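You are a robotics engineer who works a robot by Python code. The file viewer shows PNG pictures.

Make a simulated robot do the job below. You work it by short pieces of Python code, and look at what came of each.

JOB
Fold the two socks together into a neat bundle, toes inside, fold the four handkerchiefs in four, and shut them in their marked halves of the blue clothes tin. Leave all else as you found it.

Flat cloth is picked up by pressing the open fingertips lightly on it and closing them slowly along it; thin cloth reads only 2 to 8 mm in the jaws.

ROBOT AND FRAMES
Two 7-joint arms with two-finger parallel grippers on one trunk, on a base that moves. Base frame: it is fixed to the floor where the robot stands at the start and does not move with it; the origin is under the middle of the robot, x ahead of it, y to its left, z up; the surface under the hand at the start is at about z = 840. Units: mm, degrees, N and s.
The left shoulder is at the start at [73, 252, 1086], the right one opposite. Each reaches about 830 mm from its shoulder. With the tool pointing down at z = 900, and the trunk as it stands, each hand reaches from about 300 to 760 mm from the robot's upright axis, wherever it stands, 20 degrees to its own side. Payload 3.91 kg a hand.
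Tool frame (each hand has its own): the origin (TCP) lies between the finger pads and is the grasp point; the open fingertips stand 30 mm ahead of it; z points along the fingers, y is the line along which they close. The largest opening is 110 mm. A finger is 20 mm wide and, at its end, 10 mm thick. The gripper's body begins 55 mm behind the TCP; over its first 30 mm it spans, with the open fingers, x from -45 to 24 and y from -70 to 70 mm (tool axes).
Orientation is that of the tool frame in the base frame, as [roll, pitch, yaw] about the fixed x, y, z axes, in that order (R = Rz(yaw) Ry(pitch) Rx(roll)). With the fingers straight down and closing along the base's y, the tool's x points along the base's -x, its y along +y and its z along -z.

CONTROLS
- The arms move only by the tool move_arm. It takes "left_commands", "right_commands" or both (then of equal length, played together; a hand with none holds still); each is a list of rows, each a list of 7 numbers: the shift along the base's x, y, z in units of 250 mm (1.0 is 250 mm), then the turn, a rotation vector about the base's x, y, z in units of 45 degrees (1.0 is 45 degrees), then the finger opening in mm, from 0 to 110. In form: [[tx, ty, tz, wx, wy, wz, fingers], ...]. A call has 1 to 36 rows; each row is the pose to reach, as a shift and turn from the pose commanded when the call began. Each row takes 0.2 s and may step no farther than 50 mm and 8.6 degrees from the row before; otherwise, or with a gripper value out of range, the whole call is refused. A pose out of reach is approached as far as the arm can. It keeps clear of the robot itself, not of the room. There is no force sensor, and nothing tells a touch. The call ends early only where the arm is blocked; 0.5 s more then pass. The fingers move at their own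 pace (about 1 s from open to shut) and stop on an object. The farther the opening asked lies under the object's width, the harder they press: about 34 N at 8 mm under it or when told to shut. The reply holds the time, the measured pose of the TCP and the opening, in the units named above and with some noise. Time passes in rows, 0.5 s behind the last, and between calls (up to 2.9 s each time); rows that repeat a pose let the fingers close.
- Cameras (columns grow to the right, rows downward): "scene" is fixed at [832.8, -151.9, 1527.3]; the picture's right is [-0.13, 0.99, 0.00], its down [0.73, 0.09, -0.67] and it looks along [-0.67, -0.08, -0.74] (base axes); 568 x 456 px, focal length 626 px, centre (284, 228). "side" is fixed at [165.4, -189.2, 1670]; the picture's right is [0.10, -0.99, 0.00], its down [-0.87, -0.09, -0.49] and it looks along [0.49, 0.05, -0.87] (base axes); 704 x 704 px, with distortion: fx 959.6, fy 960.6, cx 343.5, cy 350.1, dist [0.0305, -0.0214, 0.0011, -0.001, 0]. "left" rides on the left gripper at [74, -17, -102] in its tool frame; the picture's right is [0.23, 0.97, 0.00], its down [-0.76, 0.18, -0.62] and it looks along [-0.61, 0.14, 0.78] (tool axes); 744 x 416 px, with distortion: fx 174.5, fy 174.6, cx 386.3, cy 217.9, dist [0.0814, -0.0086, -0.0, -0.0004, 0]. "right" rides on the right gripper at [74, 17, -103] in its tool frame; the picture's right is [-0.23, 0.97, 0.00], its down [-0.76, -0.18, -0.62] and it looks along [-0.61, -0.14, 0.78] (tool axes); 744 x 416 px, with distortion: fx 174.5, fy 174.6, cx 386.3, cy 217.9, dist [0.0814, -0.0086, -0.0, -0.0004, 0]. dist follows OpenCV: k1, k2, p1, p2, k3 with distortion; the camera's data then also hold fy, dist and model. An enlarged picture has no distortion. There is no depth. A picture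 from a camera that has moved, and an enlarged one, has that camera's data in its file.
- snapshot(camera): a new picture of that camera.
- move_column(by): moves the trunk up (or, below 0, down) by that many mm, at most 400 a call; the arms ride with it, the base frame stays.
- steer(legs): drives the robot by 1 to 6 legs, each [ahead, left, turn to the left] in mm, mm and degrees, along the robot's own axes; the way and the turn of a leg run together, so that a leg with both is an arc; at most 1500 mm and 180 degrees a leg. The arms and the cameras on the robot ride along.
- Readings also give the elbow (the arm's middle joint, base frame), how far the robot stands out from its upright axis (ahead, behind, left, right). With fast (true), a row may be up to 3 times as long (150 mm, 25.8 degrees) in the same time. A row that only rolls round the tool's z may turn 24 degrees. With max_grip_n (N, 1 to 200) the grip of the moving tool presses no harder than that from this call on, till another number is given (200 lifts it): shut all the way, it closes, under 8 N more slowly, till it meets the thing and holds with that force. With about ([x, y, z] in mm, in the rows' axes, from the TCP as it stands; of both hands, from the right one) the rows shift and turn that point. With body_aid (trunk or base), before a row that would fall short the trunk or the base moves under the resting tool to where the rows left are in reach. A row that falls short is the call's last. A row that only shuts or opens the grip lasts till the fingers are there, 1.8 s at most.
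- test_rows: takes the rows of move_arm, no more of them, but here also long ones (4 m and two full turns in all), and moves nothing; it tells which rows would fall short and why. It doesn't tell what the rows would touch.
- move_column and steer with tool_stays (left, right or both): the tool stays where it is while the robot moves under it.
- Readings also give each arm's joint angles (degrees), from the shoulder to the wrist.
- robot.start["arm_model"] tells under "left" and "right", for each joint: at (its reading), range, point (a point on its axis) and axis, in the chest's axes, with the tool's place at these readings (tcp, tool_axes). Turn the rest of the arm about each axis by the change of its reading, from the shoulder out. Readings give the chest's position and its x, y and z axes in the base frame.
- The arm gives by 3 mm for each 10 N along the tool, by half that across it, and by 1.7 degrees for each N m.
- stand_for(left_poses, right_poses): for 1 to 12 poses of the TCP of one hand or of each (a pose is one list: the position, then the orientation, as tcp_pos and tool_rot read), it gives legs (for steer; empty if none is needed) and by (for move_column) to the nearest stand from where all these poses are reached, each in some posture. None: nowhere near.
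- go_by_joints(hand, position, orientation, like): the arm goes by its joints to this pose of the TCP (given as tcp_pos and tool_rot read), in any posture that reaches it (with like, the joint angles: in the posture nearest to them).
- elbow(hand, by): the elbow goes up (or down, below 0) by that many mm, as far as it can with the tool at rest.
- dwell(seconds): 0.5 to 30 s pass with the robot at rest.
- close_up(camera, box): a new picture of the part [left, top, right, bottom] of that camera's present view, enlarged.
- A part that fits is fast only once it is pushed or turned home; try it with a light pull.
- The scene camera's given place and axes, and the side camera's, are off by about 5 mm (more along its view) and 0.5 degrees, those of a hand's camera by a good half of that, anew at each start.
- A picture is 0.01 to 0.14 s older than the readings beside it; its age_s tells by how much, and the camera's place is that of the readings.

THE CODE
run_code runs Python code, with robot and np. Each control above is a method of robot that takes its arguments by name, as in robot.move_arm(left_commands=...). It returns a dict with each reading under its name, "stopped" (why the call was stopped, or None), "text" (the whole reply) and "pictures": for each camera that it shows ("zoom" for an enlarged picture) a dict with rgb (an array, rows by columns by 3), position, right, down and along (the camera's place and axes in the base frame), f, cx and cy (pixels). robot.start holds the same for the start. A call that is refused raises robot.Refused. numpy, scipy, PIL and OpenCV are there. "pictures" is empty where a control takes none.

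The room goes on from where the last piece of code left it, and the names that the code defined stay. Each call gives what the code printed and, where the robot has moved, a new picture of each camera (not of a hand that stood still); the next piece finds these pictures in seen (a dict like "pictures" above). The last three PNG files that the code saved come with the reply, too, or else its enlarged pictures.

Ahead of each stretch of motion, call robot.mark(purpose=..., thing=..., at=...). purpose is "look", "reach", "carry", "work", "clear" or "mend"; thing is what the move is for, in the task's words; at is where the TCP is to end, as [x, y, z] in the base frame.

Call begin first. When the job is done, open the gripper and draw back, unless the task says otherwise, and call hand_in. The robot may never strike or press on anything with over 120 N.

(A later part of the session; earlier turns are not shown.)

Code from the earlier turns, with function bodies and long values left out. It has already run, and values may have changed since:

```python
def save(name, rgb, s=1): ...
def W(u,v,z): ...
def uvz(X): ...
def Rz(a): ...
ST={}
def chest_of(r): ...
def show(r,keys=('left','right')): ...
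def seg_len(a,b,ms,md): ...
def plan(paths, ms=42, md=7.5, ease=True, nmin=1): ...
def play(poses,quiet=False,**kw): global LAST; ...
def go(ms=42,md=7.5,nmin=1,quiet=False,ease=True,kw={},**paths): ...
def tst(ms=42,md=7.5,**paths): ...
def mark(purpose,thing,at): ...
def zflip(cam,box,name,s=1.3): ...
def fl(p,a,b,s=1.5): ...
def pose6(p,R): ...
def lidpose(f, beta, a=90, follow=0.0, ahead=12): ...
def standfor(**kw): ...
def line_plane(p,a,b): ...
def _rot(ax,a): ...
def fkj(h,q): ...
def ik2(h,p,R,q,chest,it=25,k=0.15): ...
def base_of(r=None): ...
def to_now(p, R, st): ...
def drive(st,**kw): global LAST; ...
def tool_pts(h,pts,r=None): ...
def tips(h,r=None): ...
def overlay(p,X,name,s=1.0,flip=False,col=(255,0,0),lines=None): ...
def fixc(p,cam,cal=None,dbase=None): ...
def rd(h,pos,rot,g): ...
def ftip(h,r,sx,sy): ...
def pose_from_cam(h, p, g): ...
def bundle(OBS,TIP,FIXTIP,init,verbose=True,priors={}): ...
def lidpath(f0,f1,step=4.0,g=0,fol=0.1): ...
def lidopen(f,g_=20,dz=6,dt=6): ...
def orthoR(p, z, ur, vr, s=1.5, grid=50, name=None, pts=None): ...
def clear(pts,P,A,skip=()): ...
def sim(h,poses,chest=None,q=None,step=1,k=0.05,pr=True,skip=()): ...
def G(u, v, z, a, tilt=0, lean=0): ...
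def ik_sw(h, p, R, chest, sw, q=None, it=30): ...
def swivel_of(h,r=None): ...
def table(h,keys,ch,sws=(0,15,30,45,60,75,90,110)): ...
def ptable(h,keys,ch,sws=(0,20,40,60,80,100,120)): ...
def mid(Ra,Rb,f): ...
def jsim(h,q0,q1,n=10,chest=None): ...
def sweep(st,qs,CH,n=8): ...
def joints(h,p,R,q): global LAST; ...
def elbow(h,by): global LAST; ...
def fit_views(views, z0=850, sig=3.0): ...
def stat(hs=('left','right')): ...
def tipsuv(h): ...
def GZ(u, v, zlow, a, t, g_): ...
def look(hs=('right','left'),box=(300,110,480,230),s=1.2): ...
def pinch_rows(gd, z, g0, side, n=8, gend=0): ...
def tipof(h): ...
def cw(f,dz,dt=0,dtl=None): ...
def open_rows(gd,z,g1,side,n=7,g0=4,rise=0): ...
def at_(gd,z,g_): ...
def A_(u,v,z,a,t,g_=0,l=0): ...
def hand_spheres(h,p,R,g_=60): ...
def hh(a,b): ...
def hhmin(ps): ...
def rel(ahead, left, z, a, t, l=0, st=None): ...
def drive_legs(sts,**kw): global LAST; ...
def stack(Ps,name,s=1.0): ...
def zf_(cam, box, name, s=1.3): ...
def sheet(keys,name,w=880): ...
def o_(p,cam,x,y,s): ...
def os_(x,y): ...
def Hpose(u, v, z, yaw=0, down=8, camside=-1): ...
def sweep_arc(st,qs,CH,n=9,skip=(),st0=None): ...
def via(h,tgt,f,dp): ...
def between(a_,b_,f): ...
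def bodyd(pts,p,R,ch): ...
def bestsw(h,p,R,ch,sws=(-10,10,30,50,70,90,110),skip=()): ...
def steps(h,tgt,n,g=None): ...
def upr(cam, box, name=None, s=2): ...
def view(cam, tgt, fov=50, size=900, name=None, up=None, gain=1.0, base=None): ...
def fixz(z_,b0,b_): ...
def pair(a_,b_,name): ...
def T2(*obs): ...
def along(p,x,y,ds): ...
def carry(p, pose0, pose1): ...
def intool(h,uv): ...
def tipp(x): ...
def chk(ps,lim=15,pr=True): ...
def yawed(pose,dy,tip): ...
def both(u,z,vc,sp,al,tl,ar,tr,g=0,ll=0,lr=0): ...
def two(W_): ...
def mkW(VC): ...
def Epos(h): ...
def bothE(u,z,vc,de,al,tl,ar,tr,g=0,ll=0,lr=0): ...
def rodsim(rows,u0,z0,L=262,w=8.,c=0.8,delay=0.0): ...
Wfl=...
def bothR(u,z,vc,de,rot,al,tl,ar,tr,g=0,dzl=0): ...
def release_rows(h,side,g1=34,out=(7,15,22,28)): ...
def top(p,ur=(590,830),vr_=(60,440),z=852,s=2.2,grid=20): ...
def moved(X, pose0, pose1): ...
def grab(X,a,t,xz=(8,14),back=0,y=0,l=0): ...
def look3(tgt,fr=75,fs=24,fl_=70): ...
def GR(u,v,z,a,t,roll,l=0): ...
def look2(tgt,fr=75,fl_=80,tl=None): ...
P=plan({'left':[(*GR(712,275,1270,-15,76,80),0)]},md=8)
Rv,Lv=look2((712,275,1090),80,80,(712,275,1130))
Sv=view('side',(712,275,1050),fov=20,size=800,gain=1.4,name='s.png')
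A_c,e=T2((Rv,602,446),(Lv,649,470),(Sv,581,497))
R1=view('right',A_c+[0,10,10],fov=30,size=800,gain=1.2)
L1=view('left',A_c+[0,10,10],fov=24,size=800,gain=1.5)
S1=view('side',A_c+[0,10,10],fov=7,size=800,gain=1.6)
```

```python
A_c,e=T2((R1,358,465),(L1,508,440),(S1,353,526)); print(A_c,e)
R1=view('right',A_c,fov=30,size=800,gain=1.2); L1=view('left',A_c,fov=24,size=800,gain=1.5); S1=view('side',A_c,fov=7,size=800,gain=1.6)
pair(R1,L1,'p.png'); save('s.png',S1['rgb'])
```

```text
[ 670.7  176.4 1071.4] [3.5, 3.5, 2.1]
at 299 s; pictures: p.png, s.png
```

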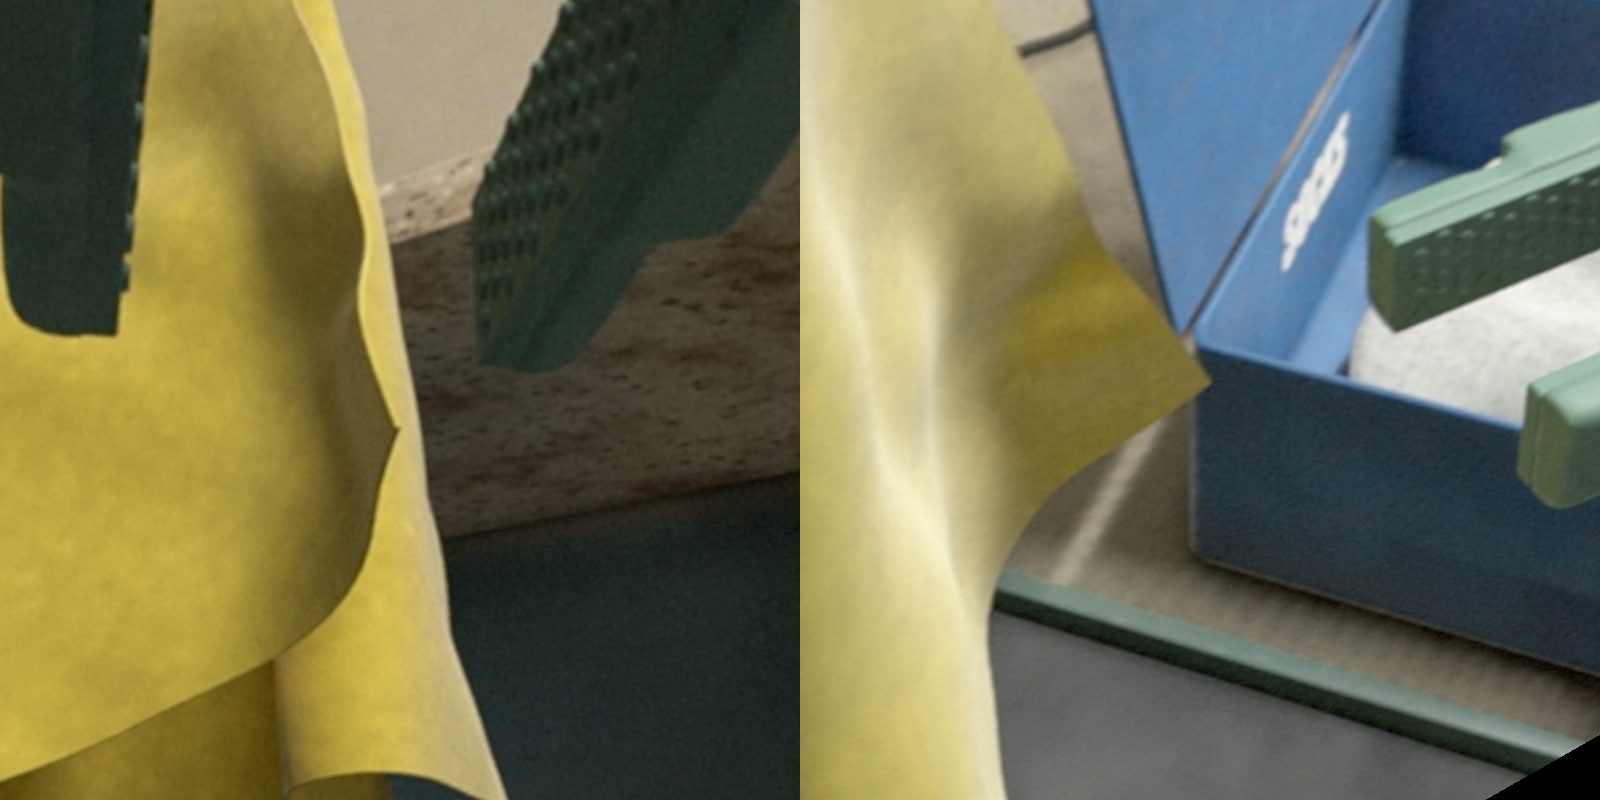

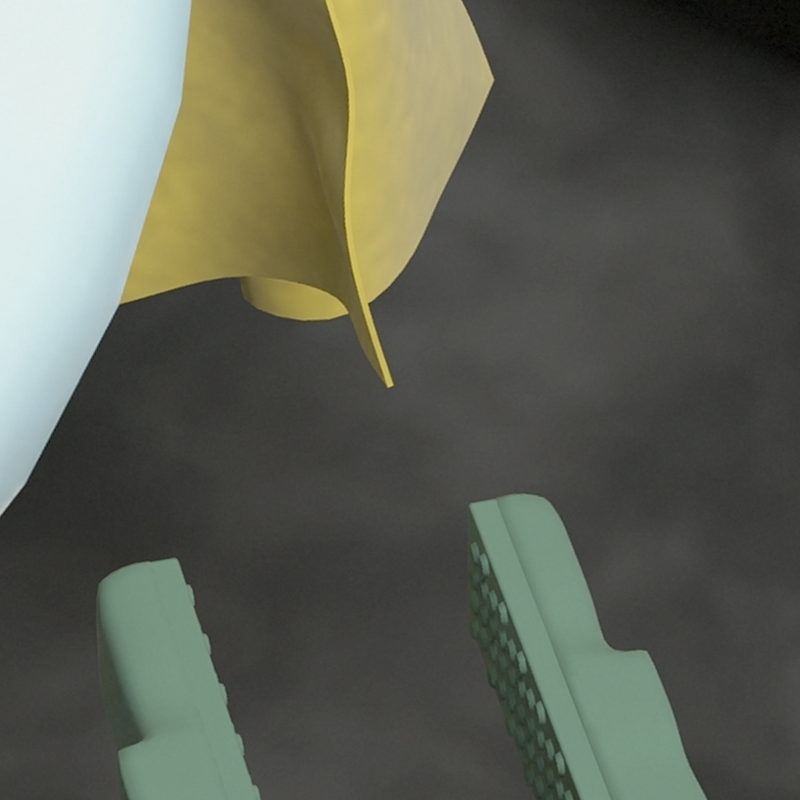

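```python
A_c=T2((R1,398,429),(L1,411,381))[0]; A_s=T2((L1,411,381),(S1,390,386))[0]
F_s=T2((L1,569,215),(S1,470,503)); F_t=uvz(tool_pts('right',[[-10,-17,30]])[0])
F_r=T2((L1,569,215),(R1,475,205))
print(A_c,A_s,F_s,F_r,F_t)
print(intool('right',A_c-(F_r[0]-F_t)),intool('right',A_s-(F_s[0]-F_t)))
```

```text
[ 670.   173.7 1069.3] [ 668.8  176.4 1075.8] (array([ 650. ,  150.2, 1091.4]), [2.9, 2.9]) (array([ 653.2,  150.9, 1087.6]), [4.9, 4.9]) [ 653.5  154.4 1085.1]
[  6.1 -14.3  59.9] [  3.1 -13.6  63.5]
at 299 s; pictures: none, as the robot has not moved
```

```python
Ac=uvz(ST['right'][0]+ST['right'][1].apply([5,-11,61]))
fin=grab(Ac,52,86,xz=(3,11))
rows=plan({'right':[(*grab(Ac,52,86,xz=(3,11),back=26),34),(*fin,32)]},ms=16)['right']+[(*fin,20.),(*fin,8.),(*fin,0.)]
if chk({'right':rows}):
    mark('mend','yellow handkerchief',fin[0])
    play({'right':rows},quiet=True); stat()
R1=view('right',Ac,fov=40,size=800,gain=1.2); L1=view('left',Ac,fov=24,size=800,gain=1.5)
pair(R1,L1,'p.png')
```

```text
right clear (51, 'tin', 'ua', 4) margin 16 err 0.0 body 195 q [ 42.  37. -56. 118.   6. -23.  42.] elb [ 409. -250. 1034.]
rows 8 hand-hand 159
left tip [ 713.6  275.5 1270.1] tip-cmd [1.6 0.5 0.1] (40, 'rpost', 'ua') sw 45 g 1.9
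right tip [ 680.8  196.3 1069.4] tip-cmd [ 0.3  0.8 -0.1] (52, 'tin', 'ua') sw 56 g 0.0
at 303 s; pictures: scene, right, side, p.png
```

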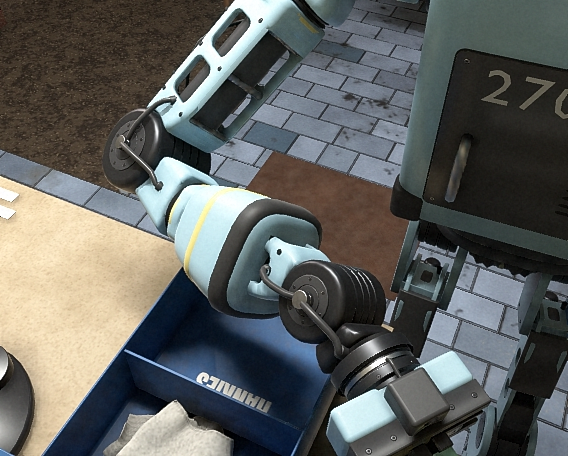

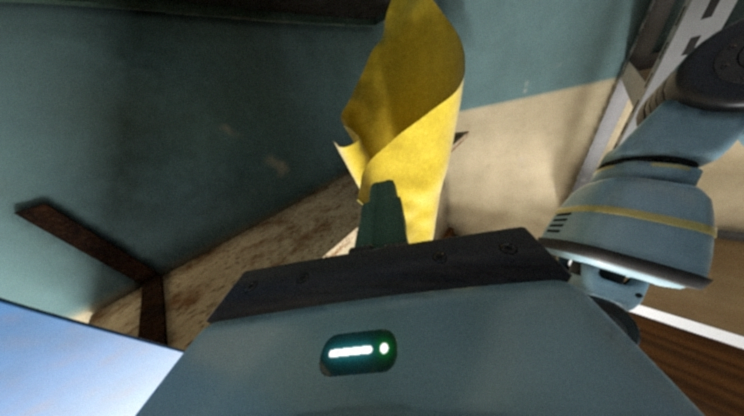

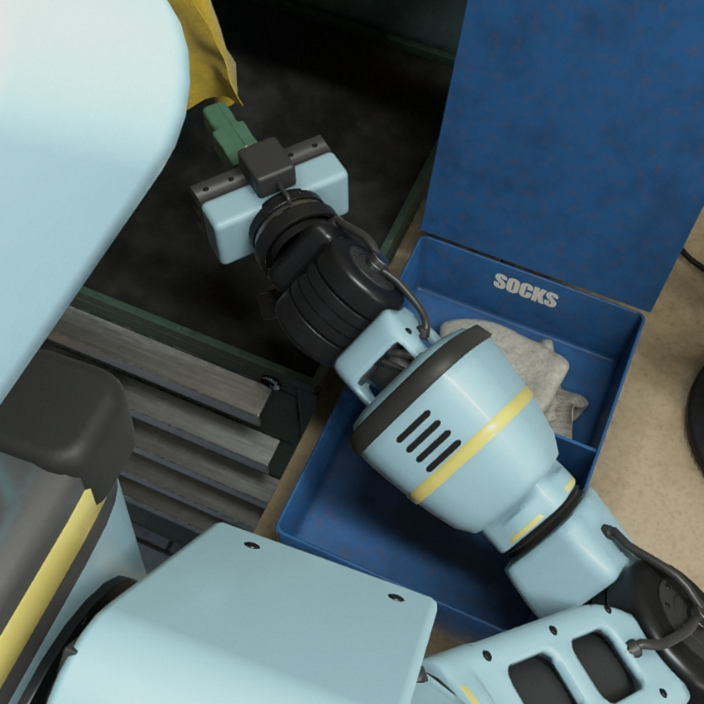

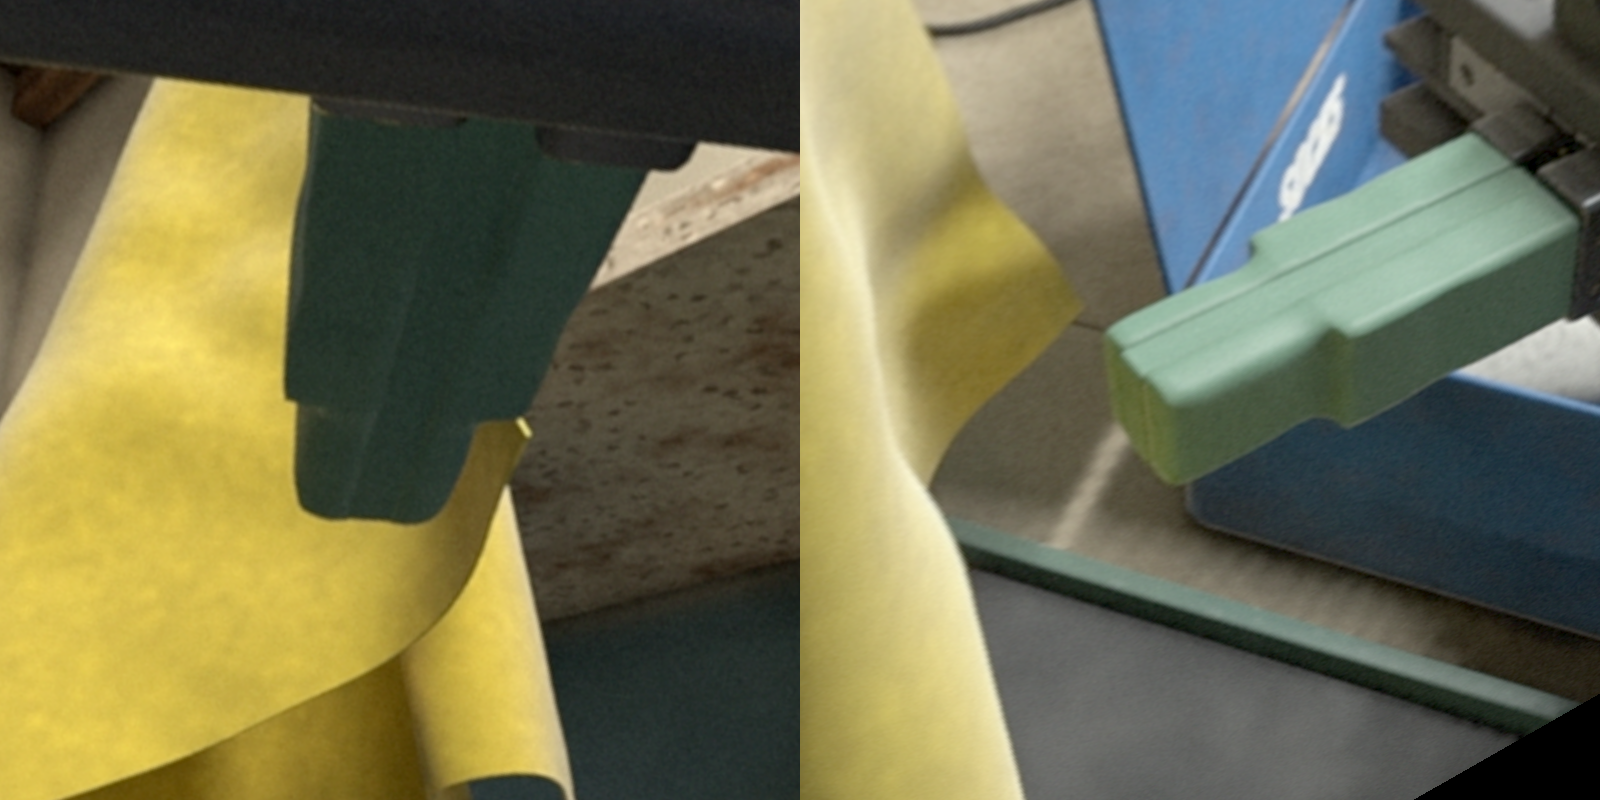

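```python
R1=view('right',Ac,fov=40,size=800,gain=1.2); L1=view('left',Ac,fov=24,size=800,gain=1.5); S1=view('side',Ac,fov=8,size=800,gain=1.6)
pair(R1,L1,'p.png'); save('s.png',S1['rgb'])
```

```text
at 304 s; pictures: p.png, s.png
```

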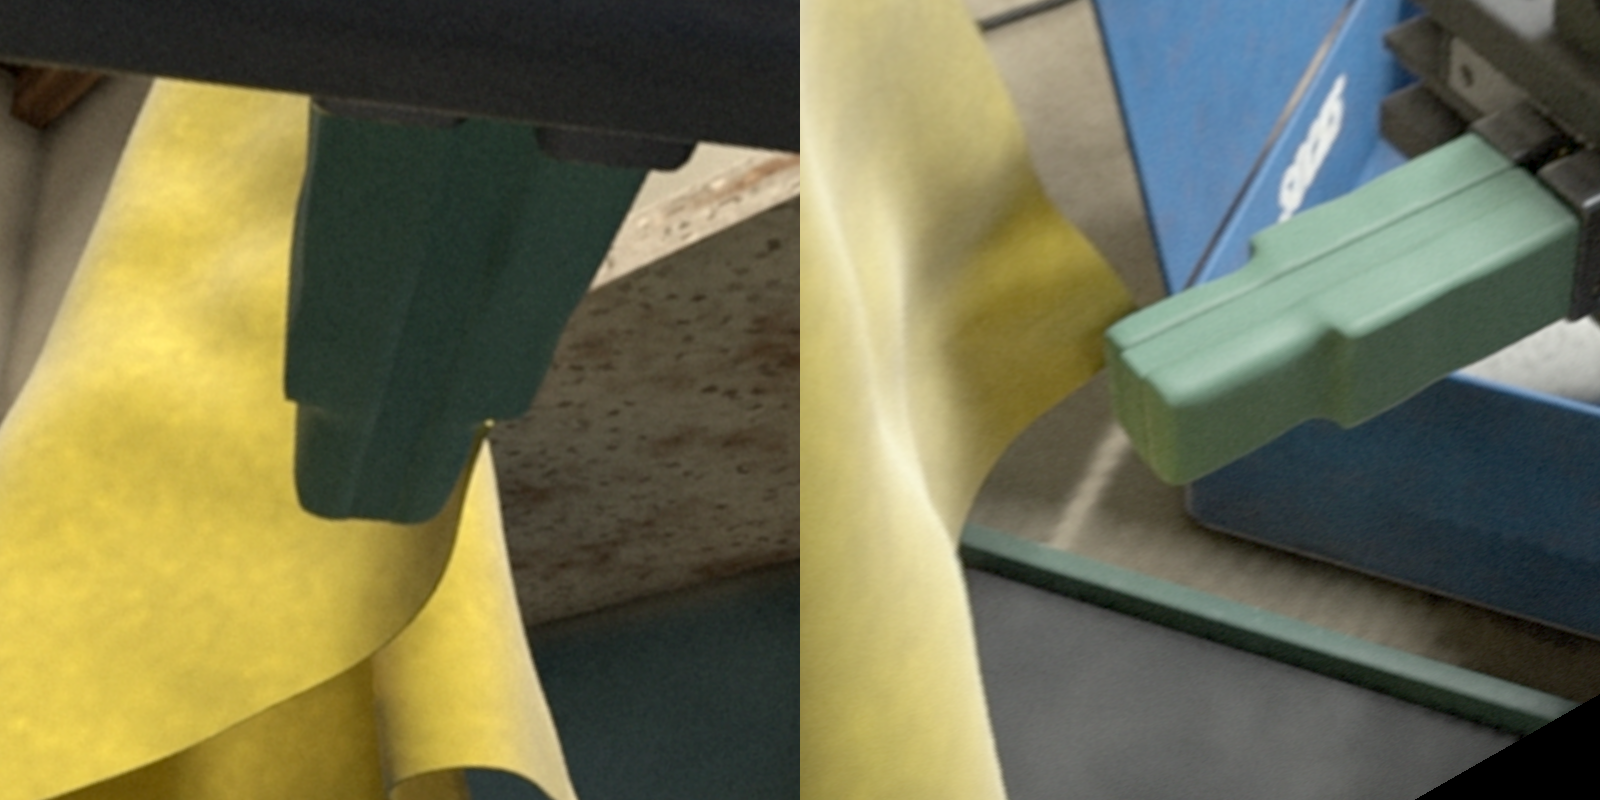

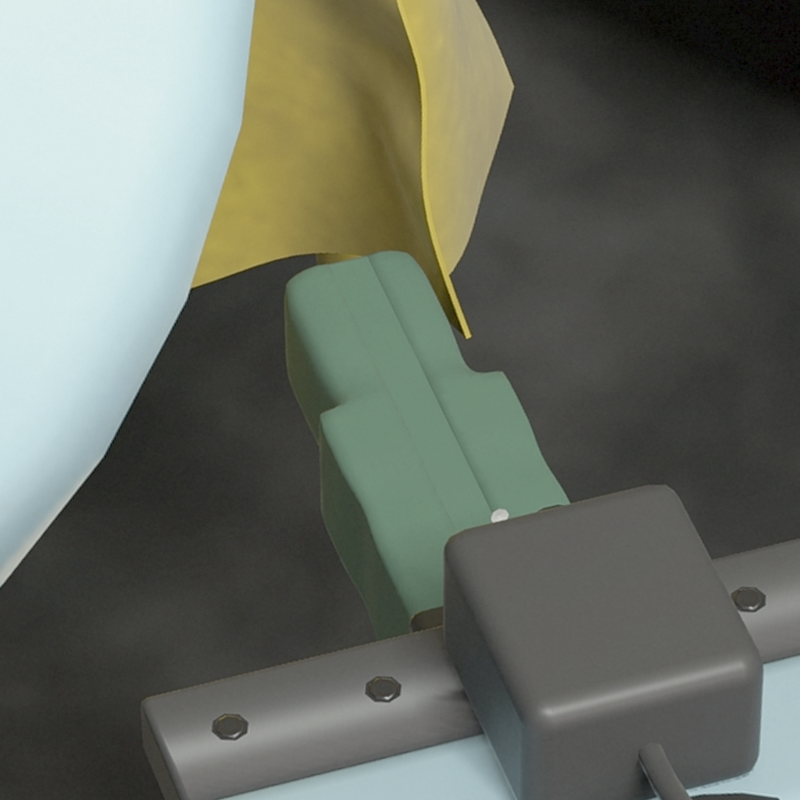

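```python
p,R,_=ST['right']
rows=[(p+R.apply([0,0,-14]),R,0.),(p+R.apply([0,-2,-30]),R,6.),(p+R.apply([0,-6,-38]),R,28.),(p+R.apply([0,-7,-38]),R,44.)]
if chk({'right':rows}):
    mark('mend','yellow handkerchief',p)
    play({'right':rows},quiet=True); stat(['right'])
```

```text
right clear (58, 'tin', 'fa', 0) margin 20 err 0.0 body 211 q [ 38.  43. -54. 124.   6. -22.  43.] elb [ 387. -283. 1043.]
rows 4 hand-hand 165
right tip [ 663.2  161.4 1072.7] tip-cmd [0.6 0.1 0.5] (64, 'tin', 'fa') sw 60 g 43.9
at 305 s; pictures: scene, right, side
```

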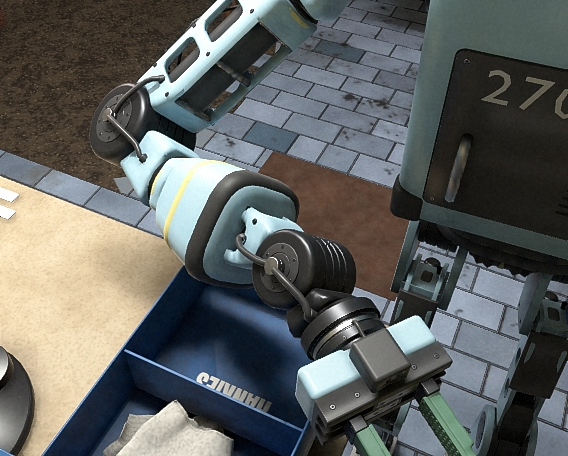

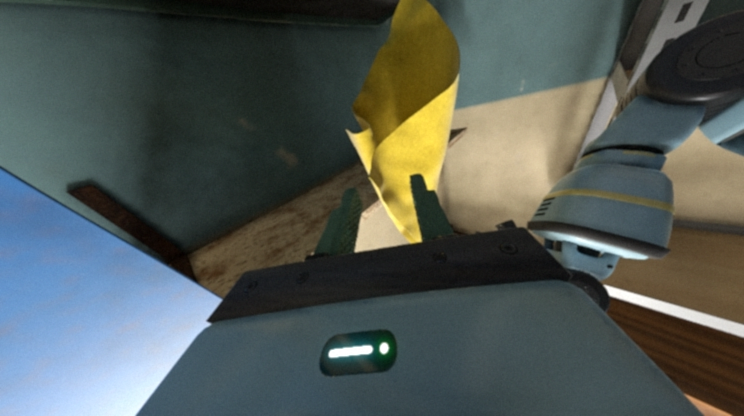

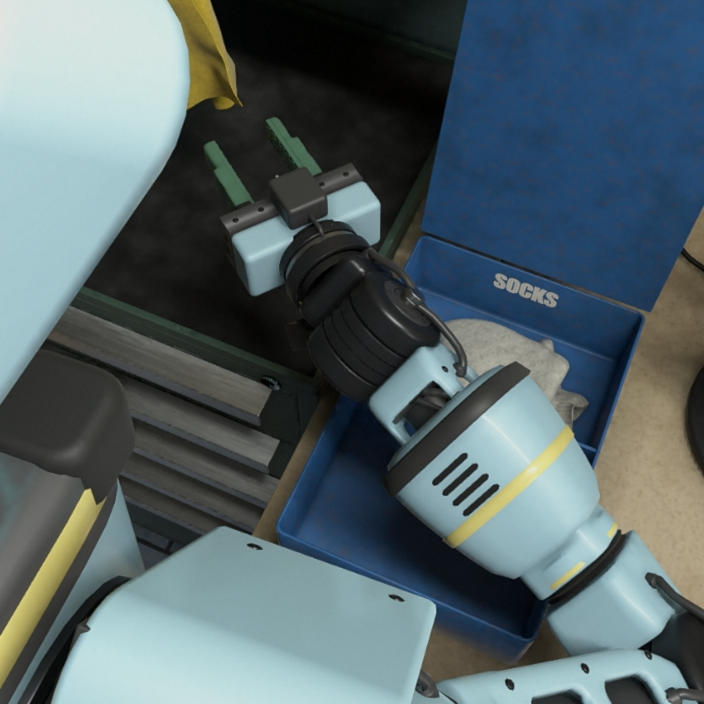

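```python
R1=view('right',Ac,fov=40,size=800,gain=1.2); L1=view('left',Ac,fov=24,size=800,gain=1.5); S1=view('side',Ac,fov=8,size=800,gain=1.6)
pair(R1,L1,'p.png'); save('s.png',S1['rgb'])
```

```text
at 305 s; pictures: p.png, s.png
```

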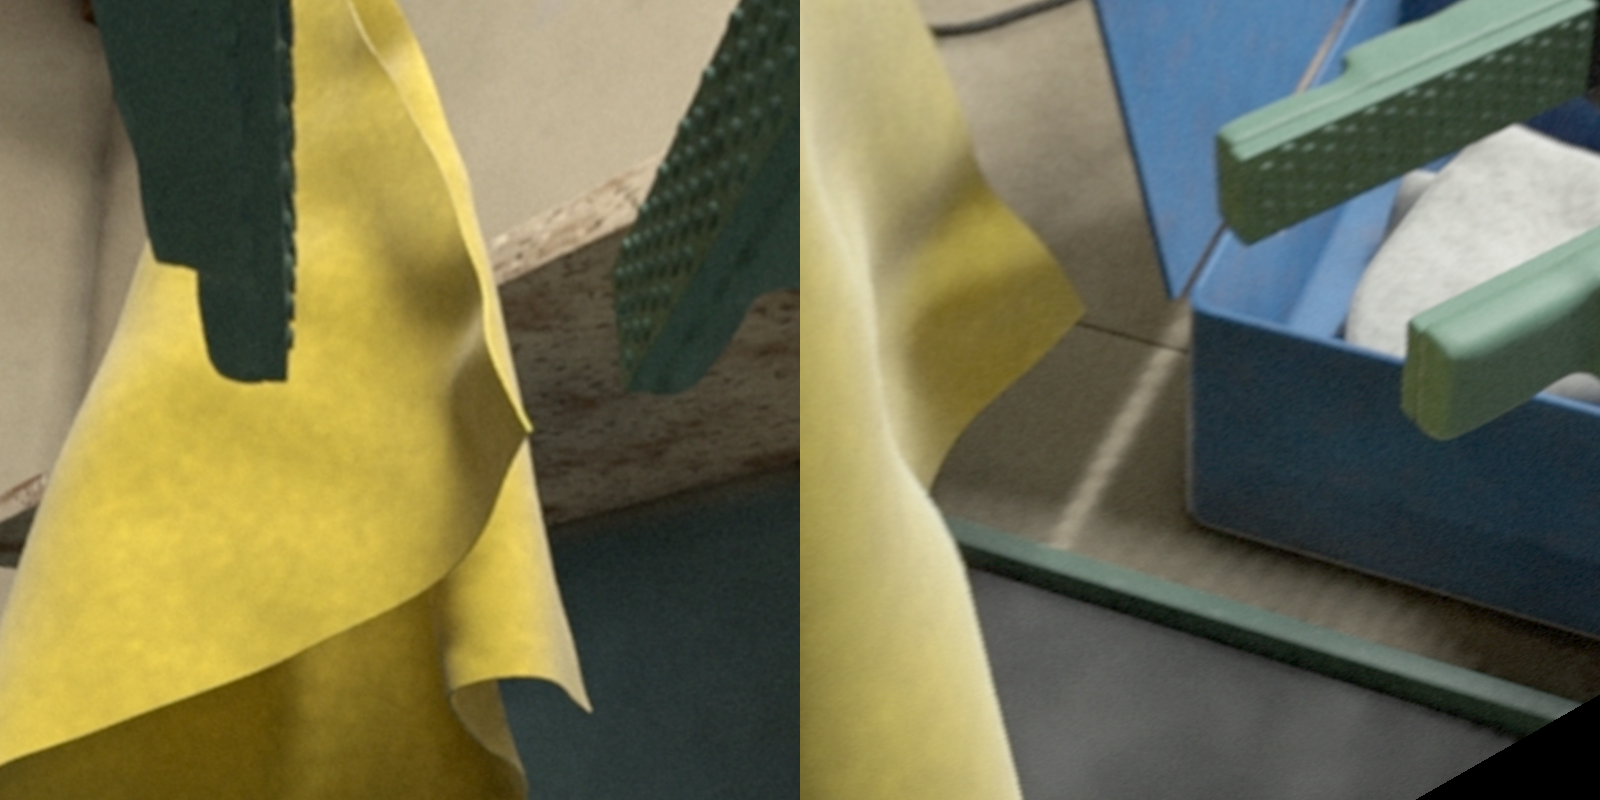

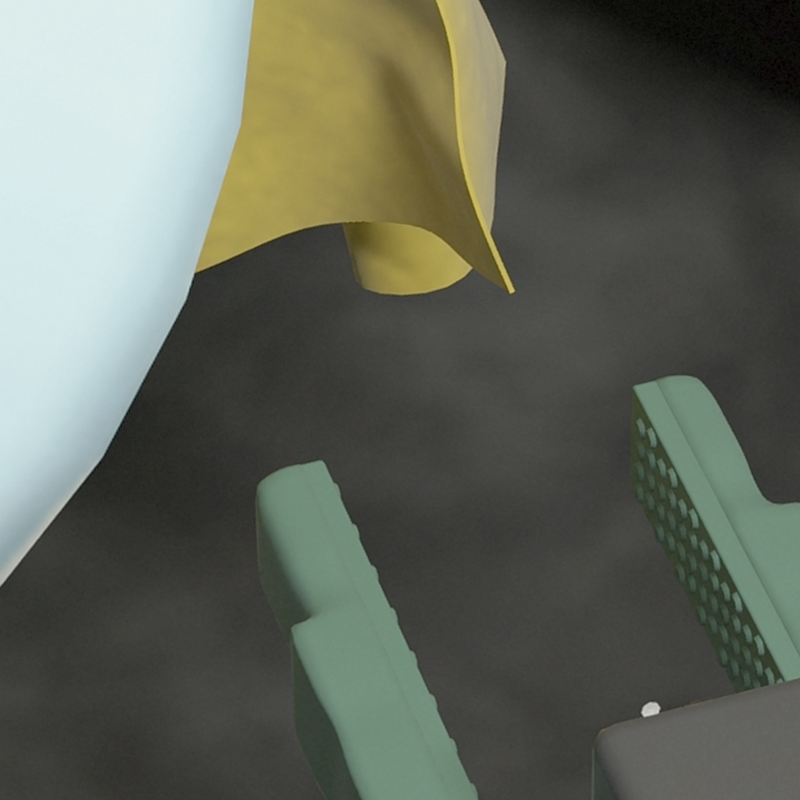

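```python
A_c=T2((R1,531,433),(L1,287,311))[0]; A_s=T2((L1,287,311),(S1,513,292))[0]
F_s=T2((L1,418,136),(S1,633,386))[0]; F_t=uvz(tool_pts('right',[[-10,-22,30]])[0])
i1,i2=intool('right',A_c),intool('right',A_s-(F_s-F_t)); print(A_c,A_s,F_s,F_t,i1,i2)
m_=(i1+i2)/2; p,R,_=ST['right']
if abs(m_[1])<17 and 45<m_[2]<75:
    fin=p+R.apply([m_[0]-3,m_[1],m_[2]-11])
    rows=[(p+R.apply([0,m_[1]*.7,2]),R,44.),(p+R.apply([m_[0]-3,m_[1],14]),R,44.),(p+R.apply([m_[0]-3,m_[1],(m_[2]+3)/2]),R,44.),(fin,R,44.),(fin,R,28.),(fin,R,12.),(fin,R,0.)]
    if chk({'right':rows}):
        play({'right':rows},quiet=True); stat(['right'])
R1=view('right',Ac,fov=40,size=800,gain=1.2); L1=view('left',Ac,fov=24,size=800,gain=1.5)
pair(R1,L1,'p.png')
```

```text
[ 691.3  171.4 1068. ] [ 689.4  174.9 1075.3] [ 676.2  144.6 1089.2] [ 681.   148.4 1082.7] [  2.4 -16.4  55.9] [  1.1 -14.1  63.4]
right clear (54, 'lid2', 'hand', 3) margin 22 err 0.0 body 225 q [ 45.  37. -57. 114.   9. -20.  41.] elb [ 421. -250. 1045.]
rows 7 hand-hand 156
right tip [ 705.3  190.8 1070.2] tip-cmd [0.8 0.6 0.2] (54, 'lid2', 'hand') sw 59 g 1.9
at 309 s; pictures: scene, right, side, p.png
```

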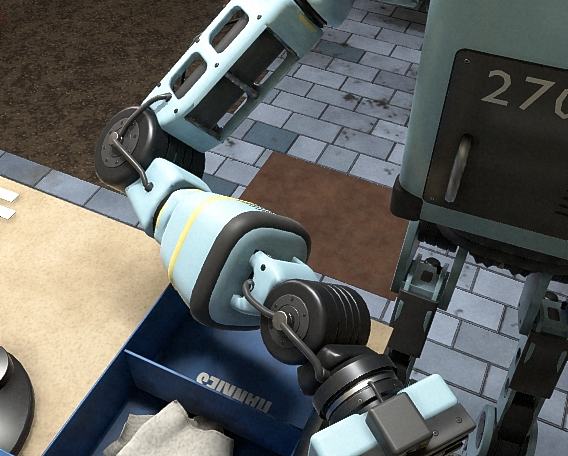

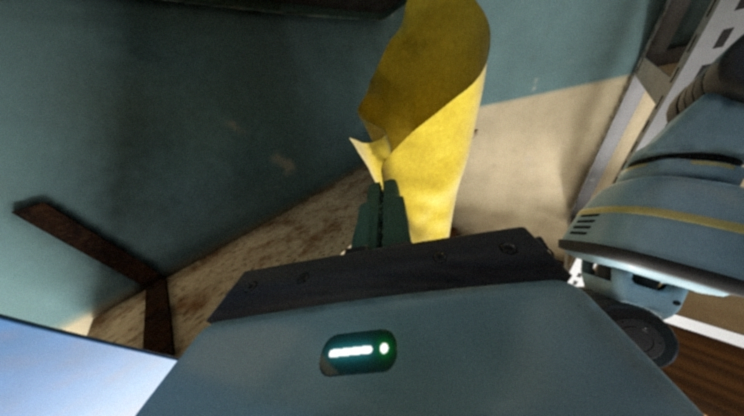

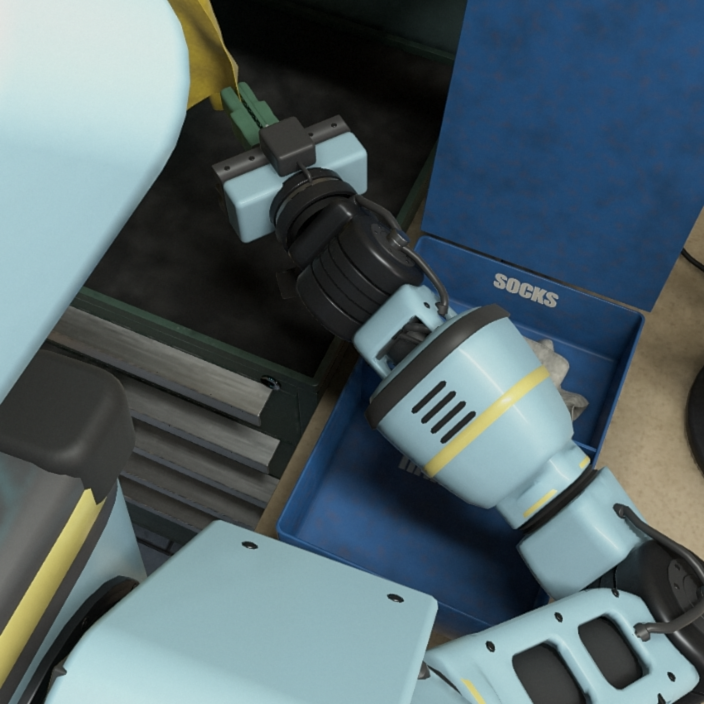

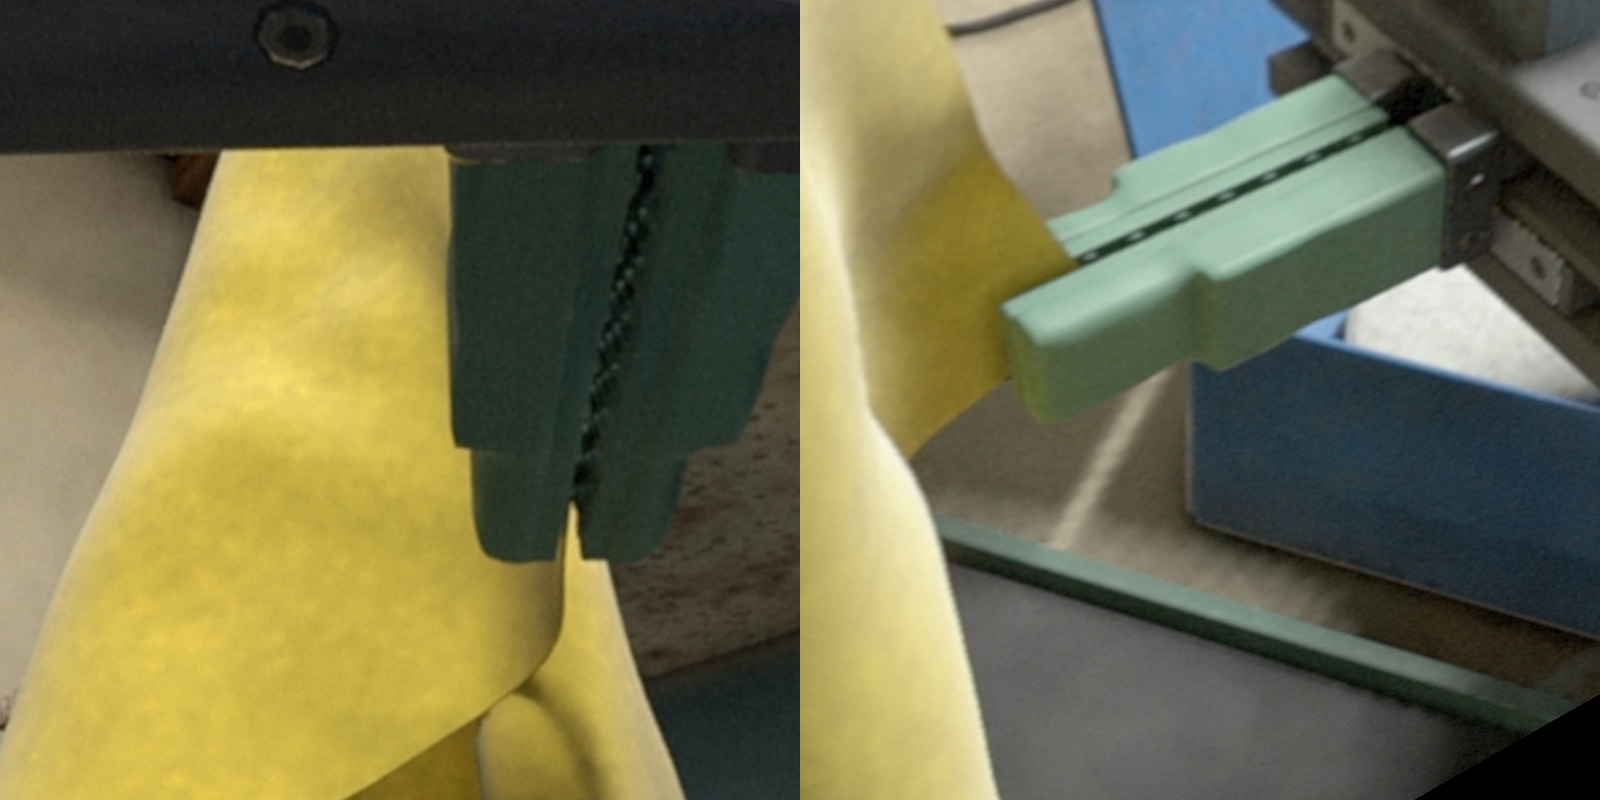

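```python
def Ep(x): return x[0]+x[1].apply([-10,0,14])
print('now',np.linalg.norm(Ep(ST['left'])-Ep(ST['right'])))
Lf,Rf=bothE(650,1150,270,205,-38,56,33,45)
P=plan({'left':[(*GR(695,325,1225,-26,70,42),0),Lf],'right':[(*G(685,180,1110,44,66),0),Rf]},ms=26,md=7)
print([round(np.linalg.norm(Ep(a_)-Ep(b_))) for a_,b_ in zip(P['left'],P['right'])])
ok=chk(P)
```

```text
now 214.7771167942822
[210, 203, 197, 192, 189, 189, 186, 185, 186, 189, 194, 201, 205]
left clear (34, 'rpost', 'ua', 3) margin 13 err 0.0 body 192 q [ 39.  22.  -5. 130.  53. -96.  -1.] elb [ 363.  554. 1010.]
right clear (59, 'lid2', 'hand', 0) margin 16 err 0.0 body 189 q [ 77.  27. -59. 126.  47. -94.  54.] elb [ 528. -189. 1165.]
rows 13 hand-hand 109
at 309 s; pictures: none, as the robot has not moved
```

```python
if ok:
    mark('work','yellow handkerchief',P['right'][-1][0])
    play(P,quiet=True); stat()
```

```text
left tip [ 651.1  368.1 1150. ] tip-cmd [1.1 0.4 0. ] (60, 'rb3', 'fa') sw 21 g 1.9
right tip [ 650.7  170.3 1150.4] tip-cmd [0.7 0.5 0.4] (69, 'fan', 'ua') sw 65 g 1.9
at 312 s; pictures: scene, right, left, side
```

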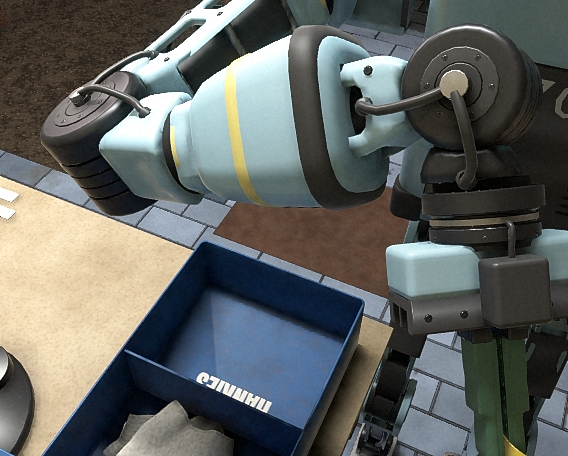

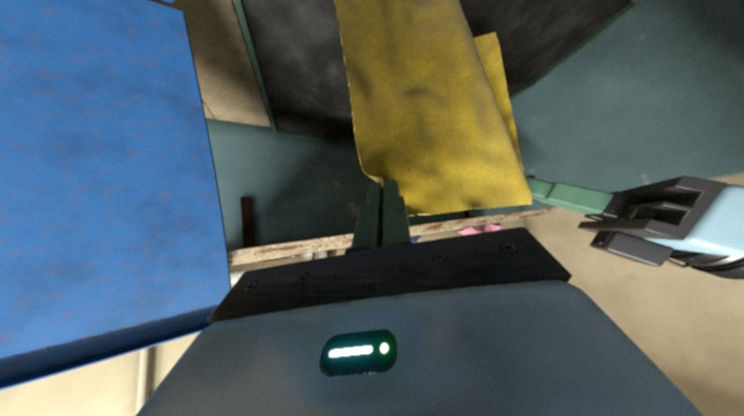

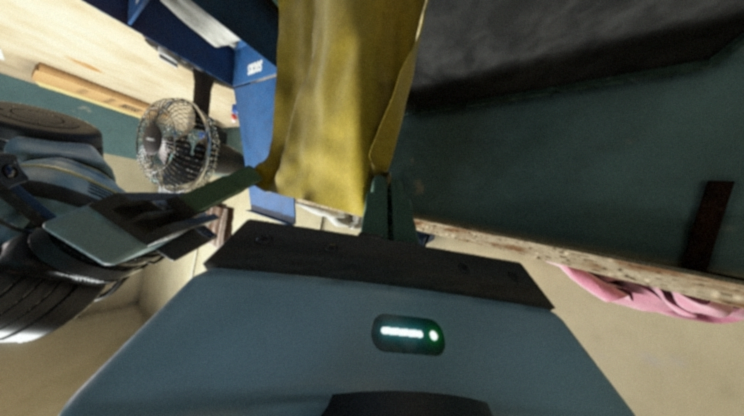

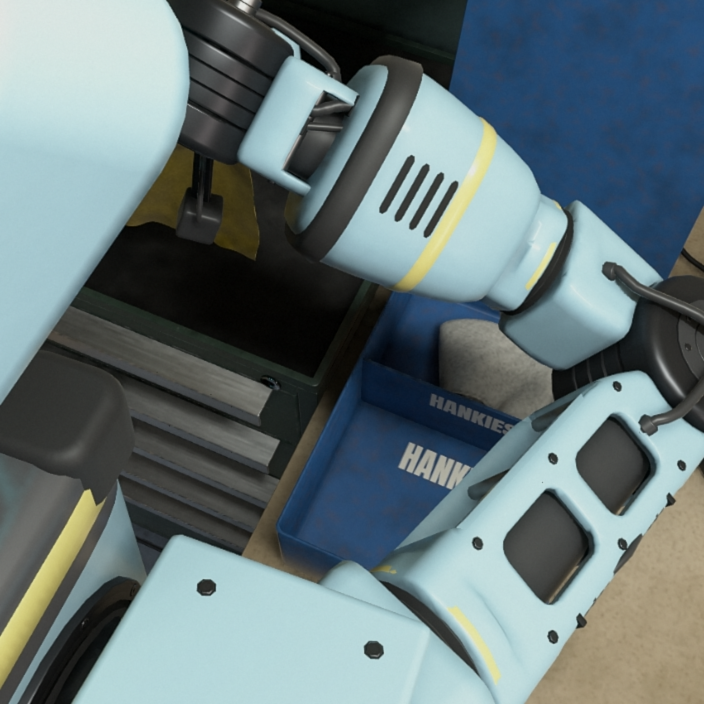

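```python
Rv,Lv=look2((655,270,1060),95,95)
print(np.linalg.norm(Epos('left')-Epos('right')),Epos('left'),Epos('right'))
```

```text
204.8385939569002 [ 645.1  372.9 1167.3] [ 647.1  168.  1168.7]
at 314 s; pictures: p.png
```

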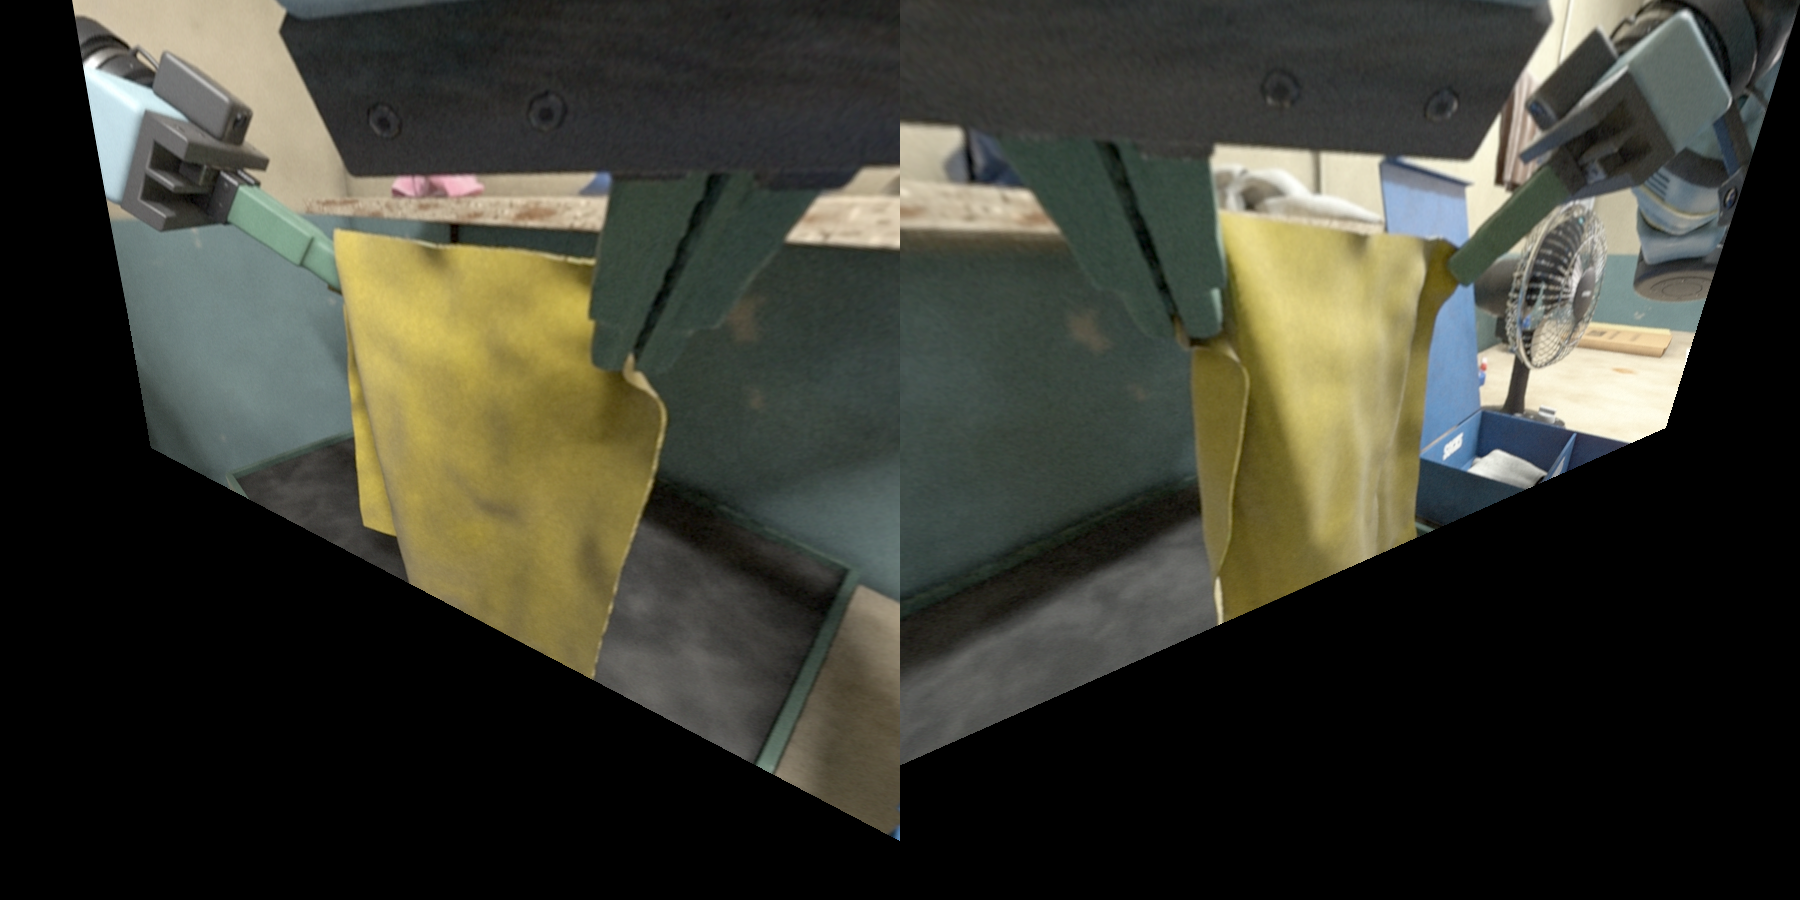

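```python
a0=view('right',(645,360,1165),fov=22,size=800,gain=1.3); a1=view('left',(645,350,1165),fov=60,size=800,gain=1.3)
pair(a0,a1,'p.png')
print(T2((Rv,337,230),(Lv,322,210)))
EL=np.array([-10,0,5.]); ER=np.array([-10,0,17.])
e2=np.array([-.87,0,-.5]); e1=np.array([-.5,0,.87])
for a,t,ro in [(-38,56,0),(-38,45,30),(-20,50,50),(-20,40,60),(-10,45,70),(-30,35,45),(-20,6,50),(-20,6,65)]:
    R=GR(0,0,0,a,t,ro)[1]; print(a,t,ro,(uvz(R.apply(e2)*100)-uvz(np.zeros(3))).round(),(uvz(R.apply(e1)*100)-uvz(np.zeros(3))).round())
```

```text
(array([ 641. ,  353.9, 1176.1]), [1.6, 1.6])
-38 56 0 [  6.  -4. 100.] [ 79. -62.  -7.]
-38 45 30 [-13. -45.  89.] [ 57. -76. -31.]
-20 50 50 [-25. -62.  75.] [ 69. -66. -31.]
-20 40 60 [-25. -71.  66.] [ 56. -66. -51.]
-10 45 70 [-28. -78.  56.] [ 64. -59. -49.]
-30 35 45 [-12. -64.  76.] [ 51. -70. -51.]
-20 6 50 [ 25. -80.  56.] [ 25. -50. -83.]
-20 6 65 [  2. -85.  54.] [ 13. -53. -84.]
at 314 s; pictures: p.png
```

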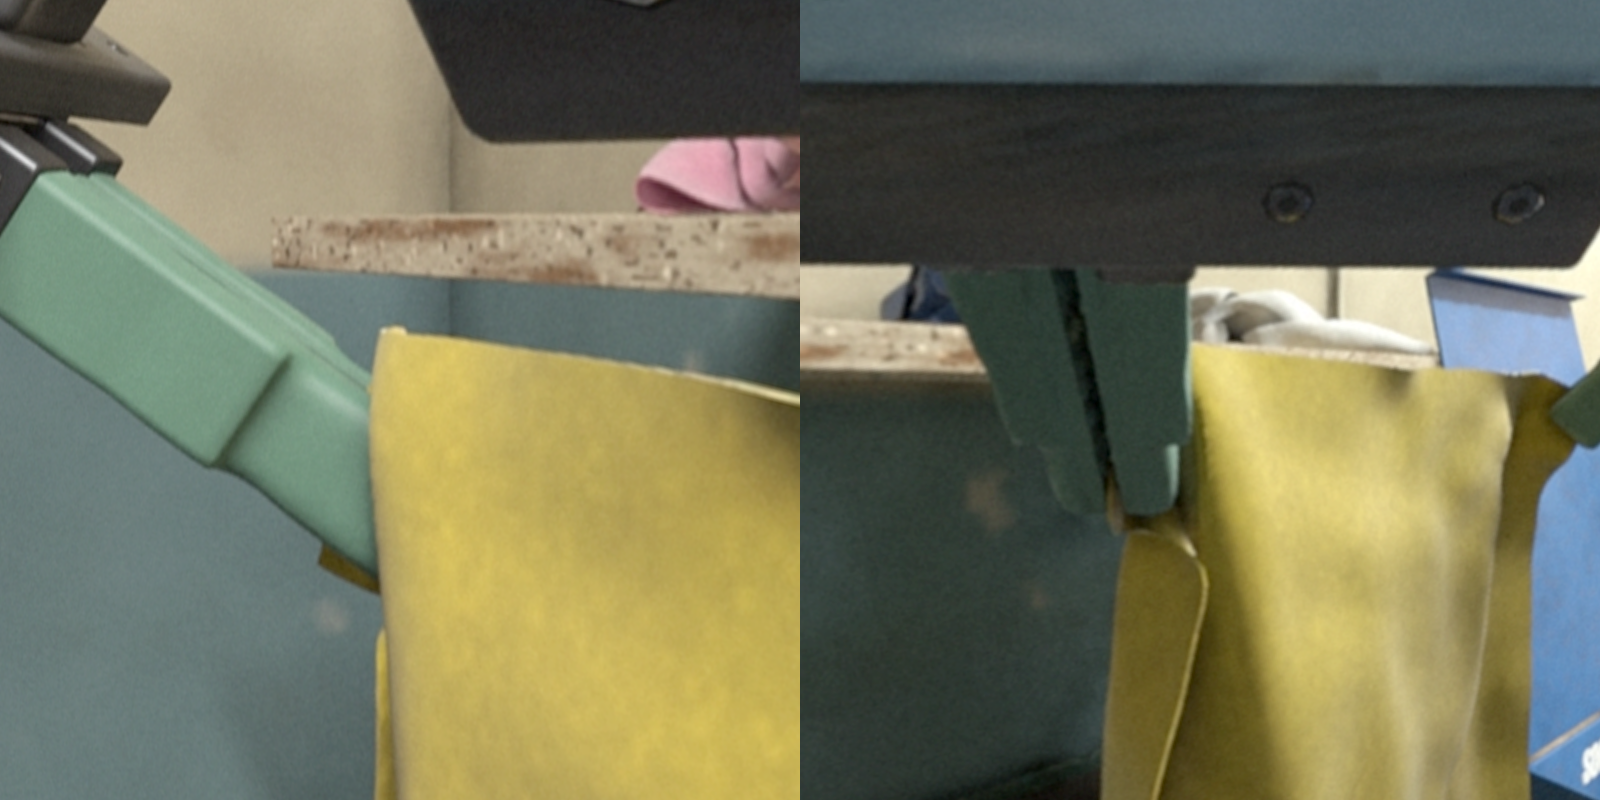

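```python
def both3(u,z,vc,de,Lo,Ro,rot=0,dzl=0,g=0):
    # Lo,Ro: (a,t,roll); the tips are at u,z; de between the edge exits
    L_=GR(0,0,z,*Lo); R_=GR(0,0,z,*Ro)
    el=uvz(Ep(L_))[1]; er=uvz(Ep(R_))[1]
    L_=GR(0,de/2-el,z,*Lo); R_=GR(0,-de/2-er,z,*Ro); o=W(0,0,0); out=[]
    for X_,dz_ in ((L_,dzl),(R_,0)): out.append((W(u,vc,dz_)+Rz(rot).apply(X_[0]-o),Rz(rot)*X_[1],g))
    return tuple(out)
print(W(0,0,0))
def swing(de,Lo0,Lo1,Ro0,Ro1,vc=270):
    ks=[(770,1125),(762,1098),(670,1020),(588,945),(545,908),(530,898)]; fs=[0.1,0.2,0.45,0.75,0.95,1]
    return [both3(u,z,vc,de,np.array(Lo0)+(np.array(Lo1)-Lo0)*f,np.array(Ro0)+(np.array(Ro1)-Ro0)*f) for (u,z),f in zip(ks,fs)]
print([ (tipp(w[0]).round(),tipp(w[1]).round()) for w in Wfl])
Lo0=(-24,52,45); Lo1=(-32,36,30)
Lf,Rf=both3(650,1150,270,212,Lo0,(33,45,0))
P=plan({'left':[Lf],'right':[Rf]},ms=26,md=7)
SW=two(swing(212,Lo0,Lo1,(33,45,0),(38,20,0)))
chk(P); 
PP={h:P[h]+SW[h] for h in P}; chk(PP)
```

```text
[0. 0. 0.]
[(array([ 770.,  378., 1125.]), array([ 770.,  160., 1125.])), (array([ 762.,  378., 1098.]), array([ 762.,  160., 1098.])), (array([ 670.,  379., 1020.]), array([ 670.,  159., 1020.])), (array([588., 380., 945.]), array([588., 157., 945.])), (array([545., 381., 908.]), array([545., 156., 908.])), (array([530., 381., 898.]), array([530., 155., 898.]))]
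left clear (4, 'rb3', 'ua', 6) margin 11 err 0.0 body 214 q [ 44.  33. -17. 133.  46. -95. -24.] elb [ 367.  604. 1049.]
right clear (69, 'fan', 'ua', 0) margin 18 err 0.0 body 189 q [ 78.  28. -60. 126.  48. -92.  54.] elb [ 527. -196. 1170.]
rows 7 hand-hand 124
left clear (4, 'rb3', 'ua', 6) margin 9 err 0.0 body 178 q [  3.  39. -20. 135.  33. -75. -24.] elb [177. 618. 992.]
right clear (43, 'lid5', 'hand', 8) margin 18 err 0.0 body 150 q [ 57.  27. -80. 124.  38. -90.  55.] elb [ 472. -190. 1061.]
rows 13 hand-hand 124
at 314 s; pictures: none, as the robot has not moved
```

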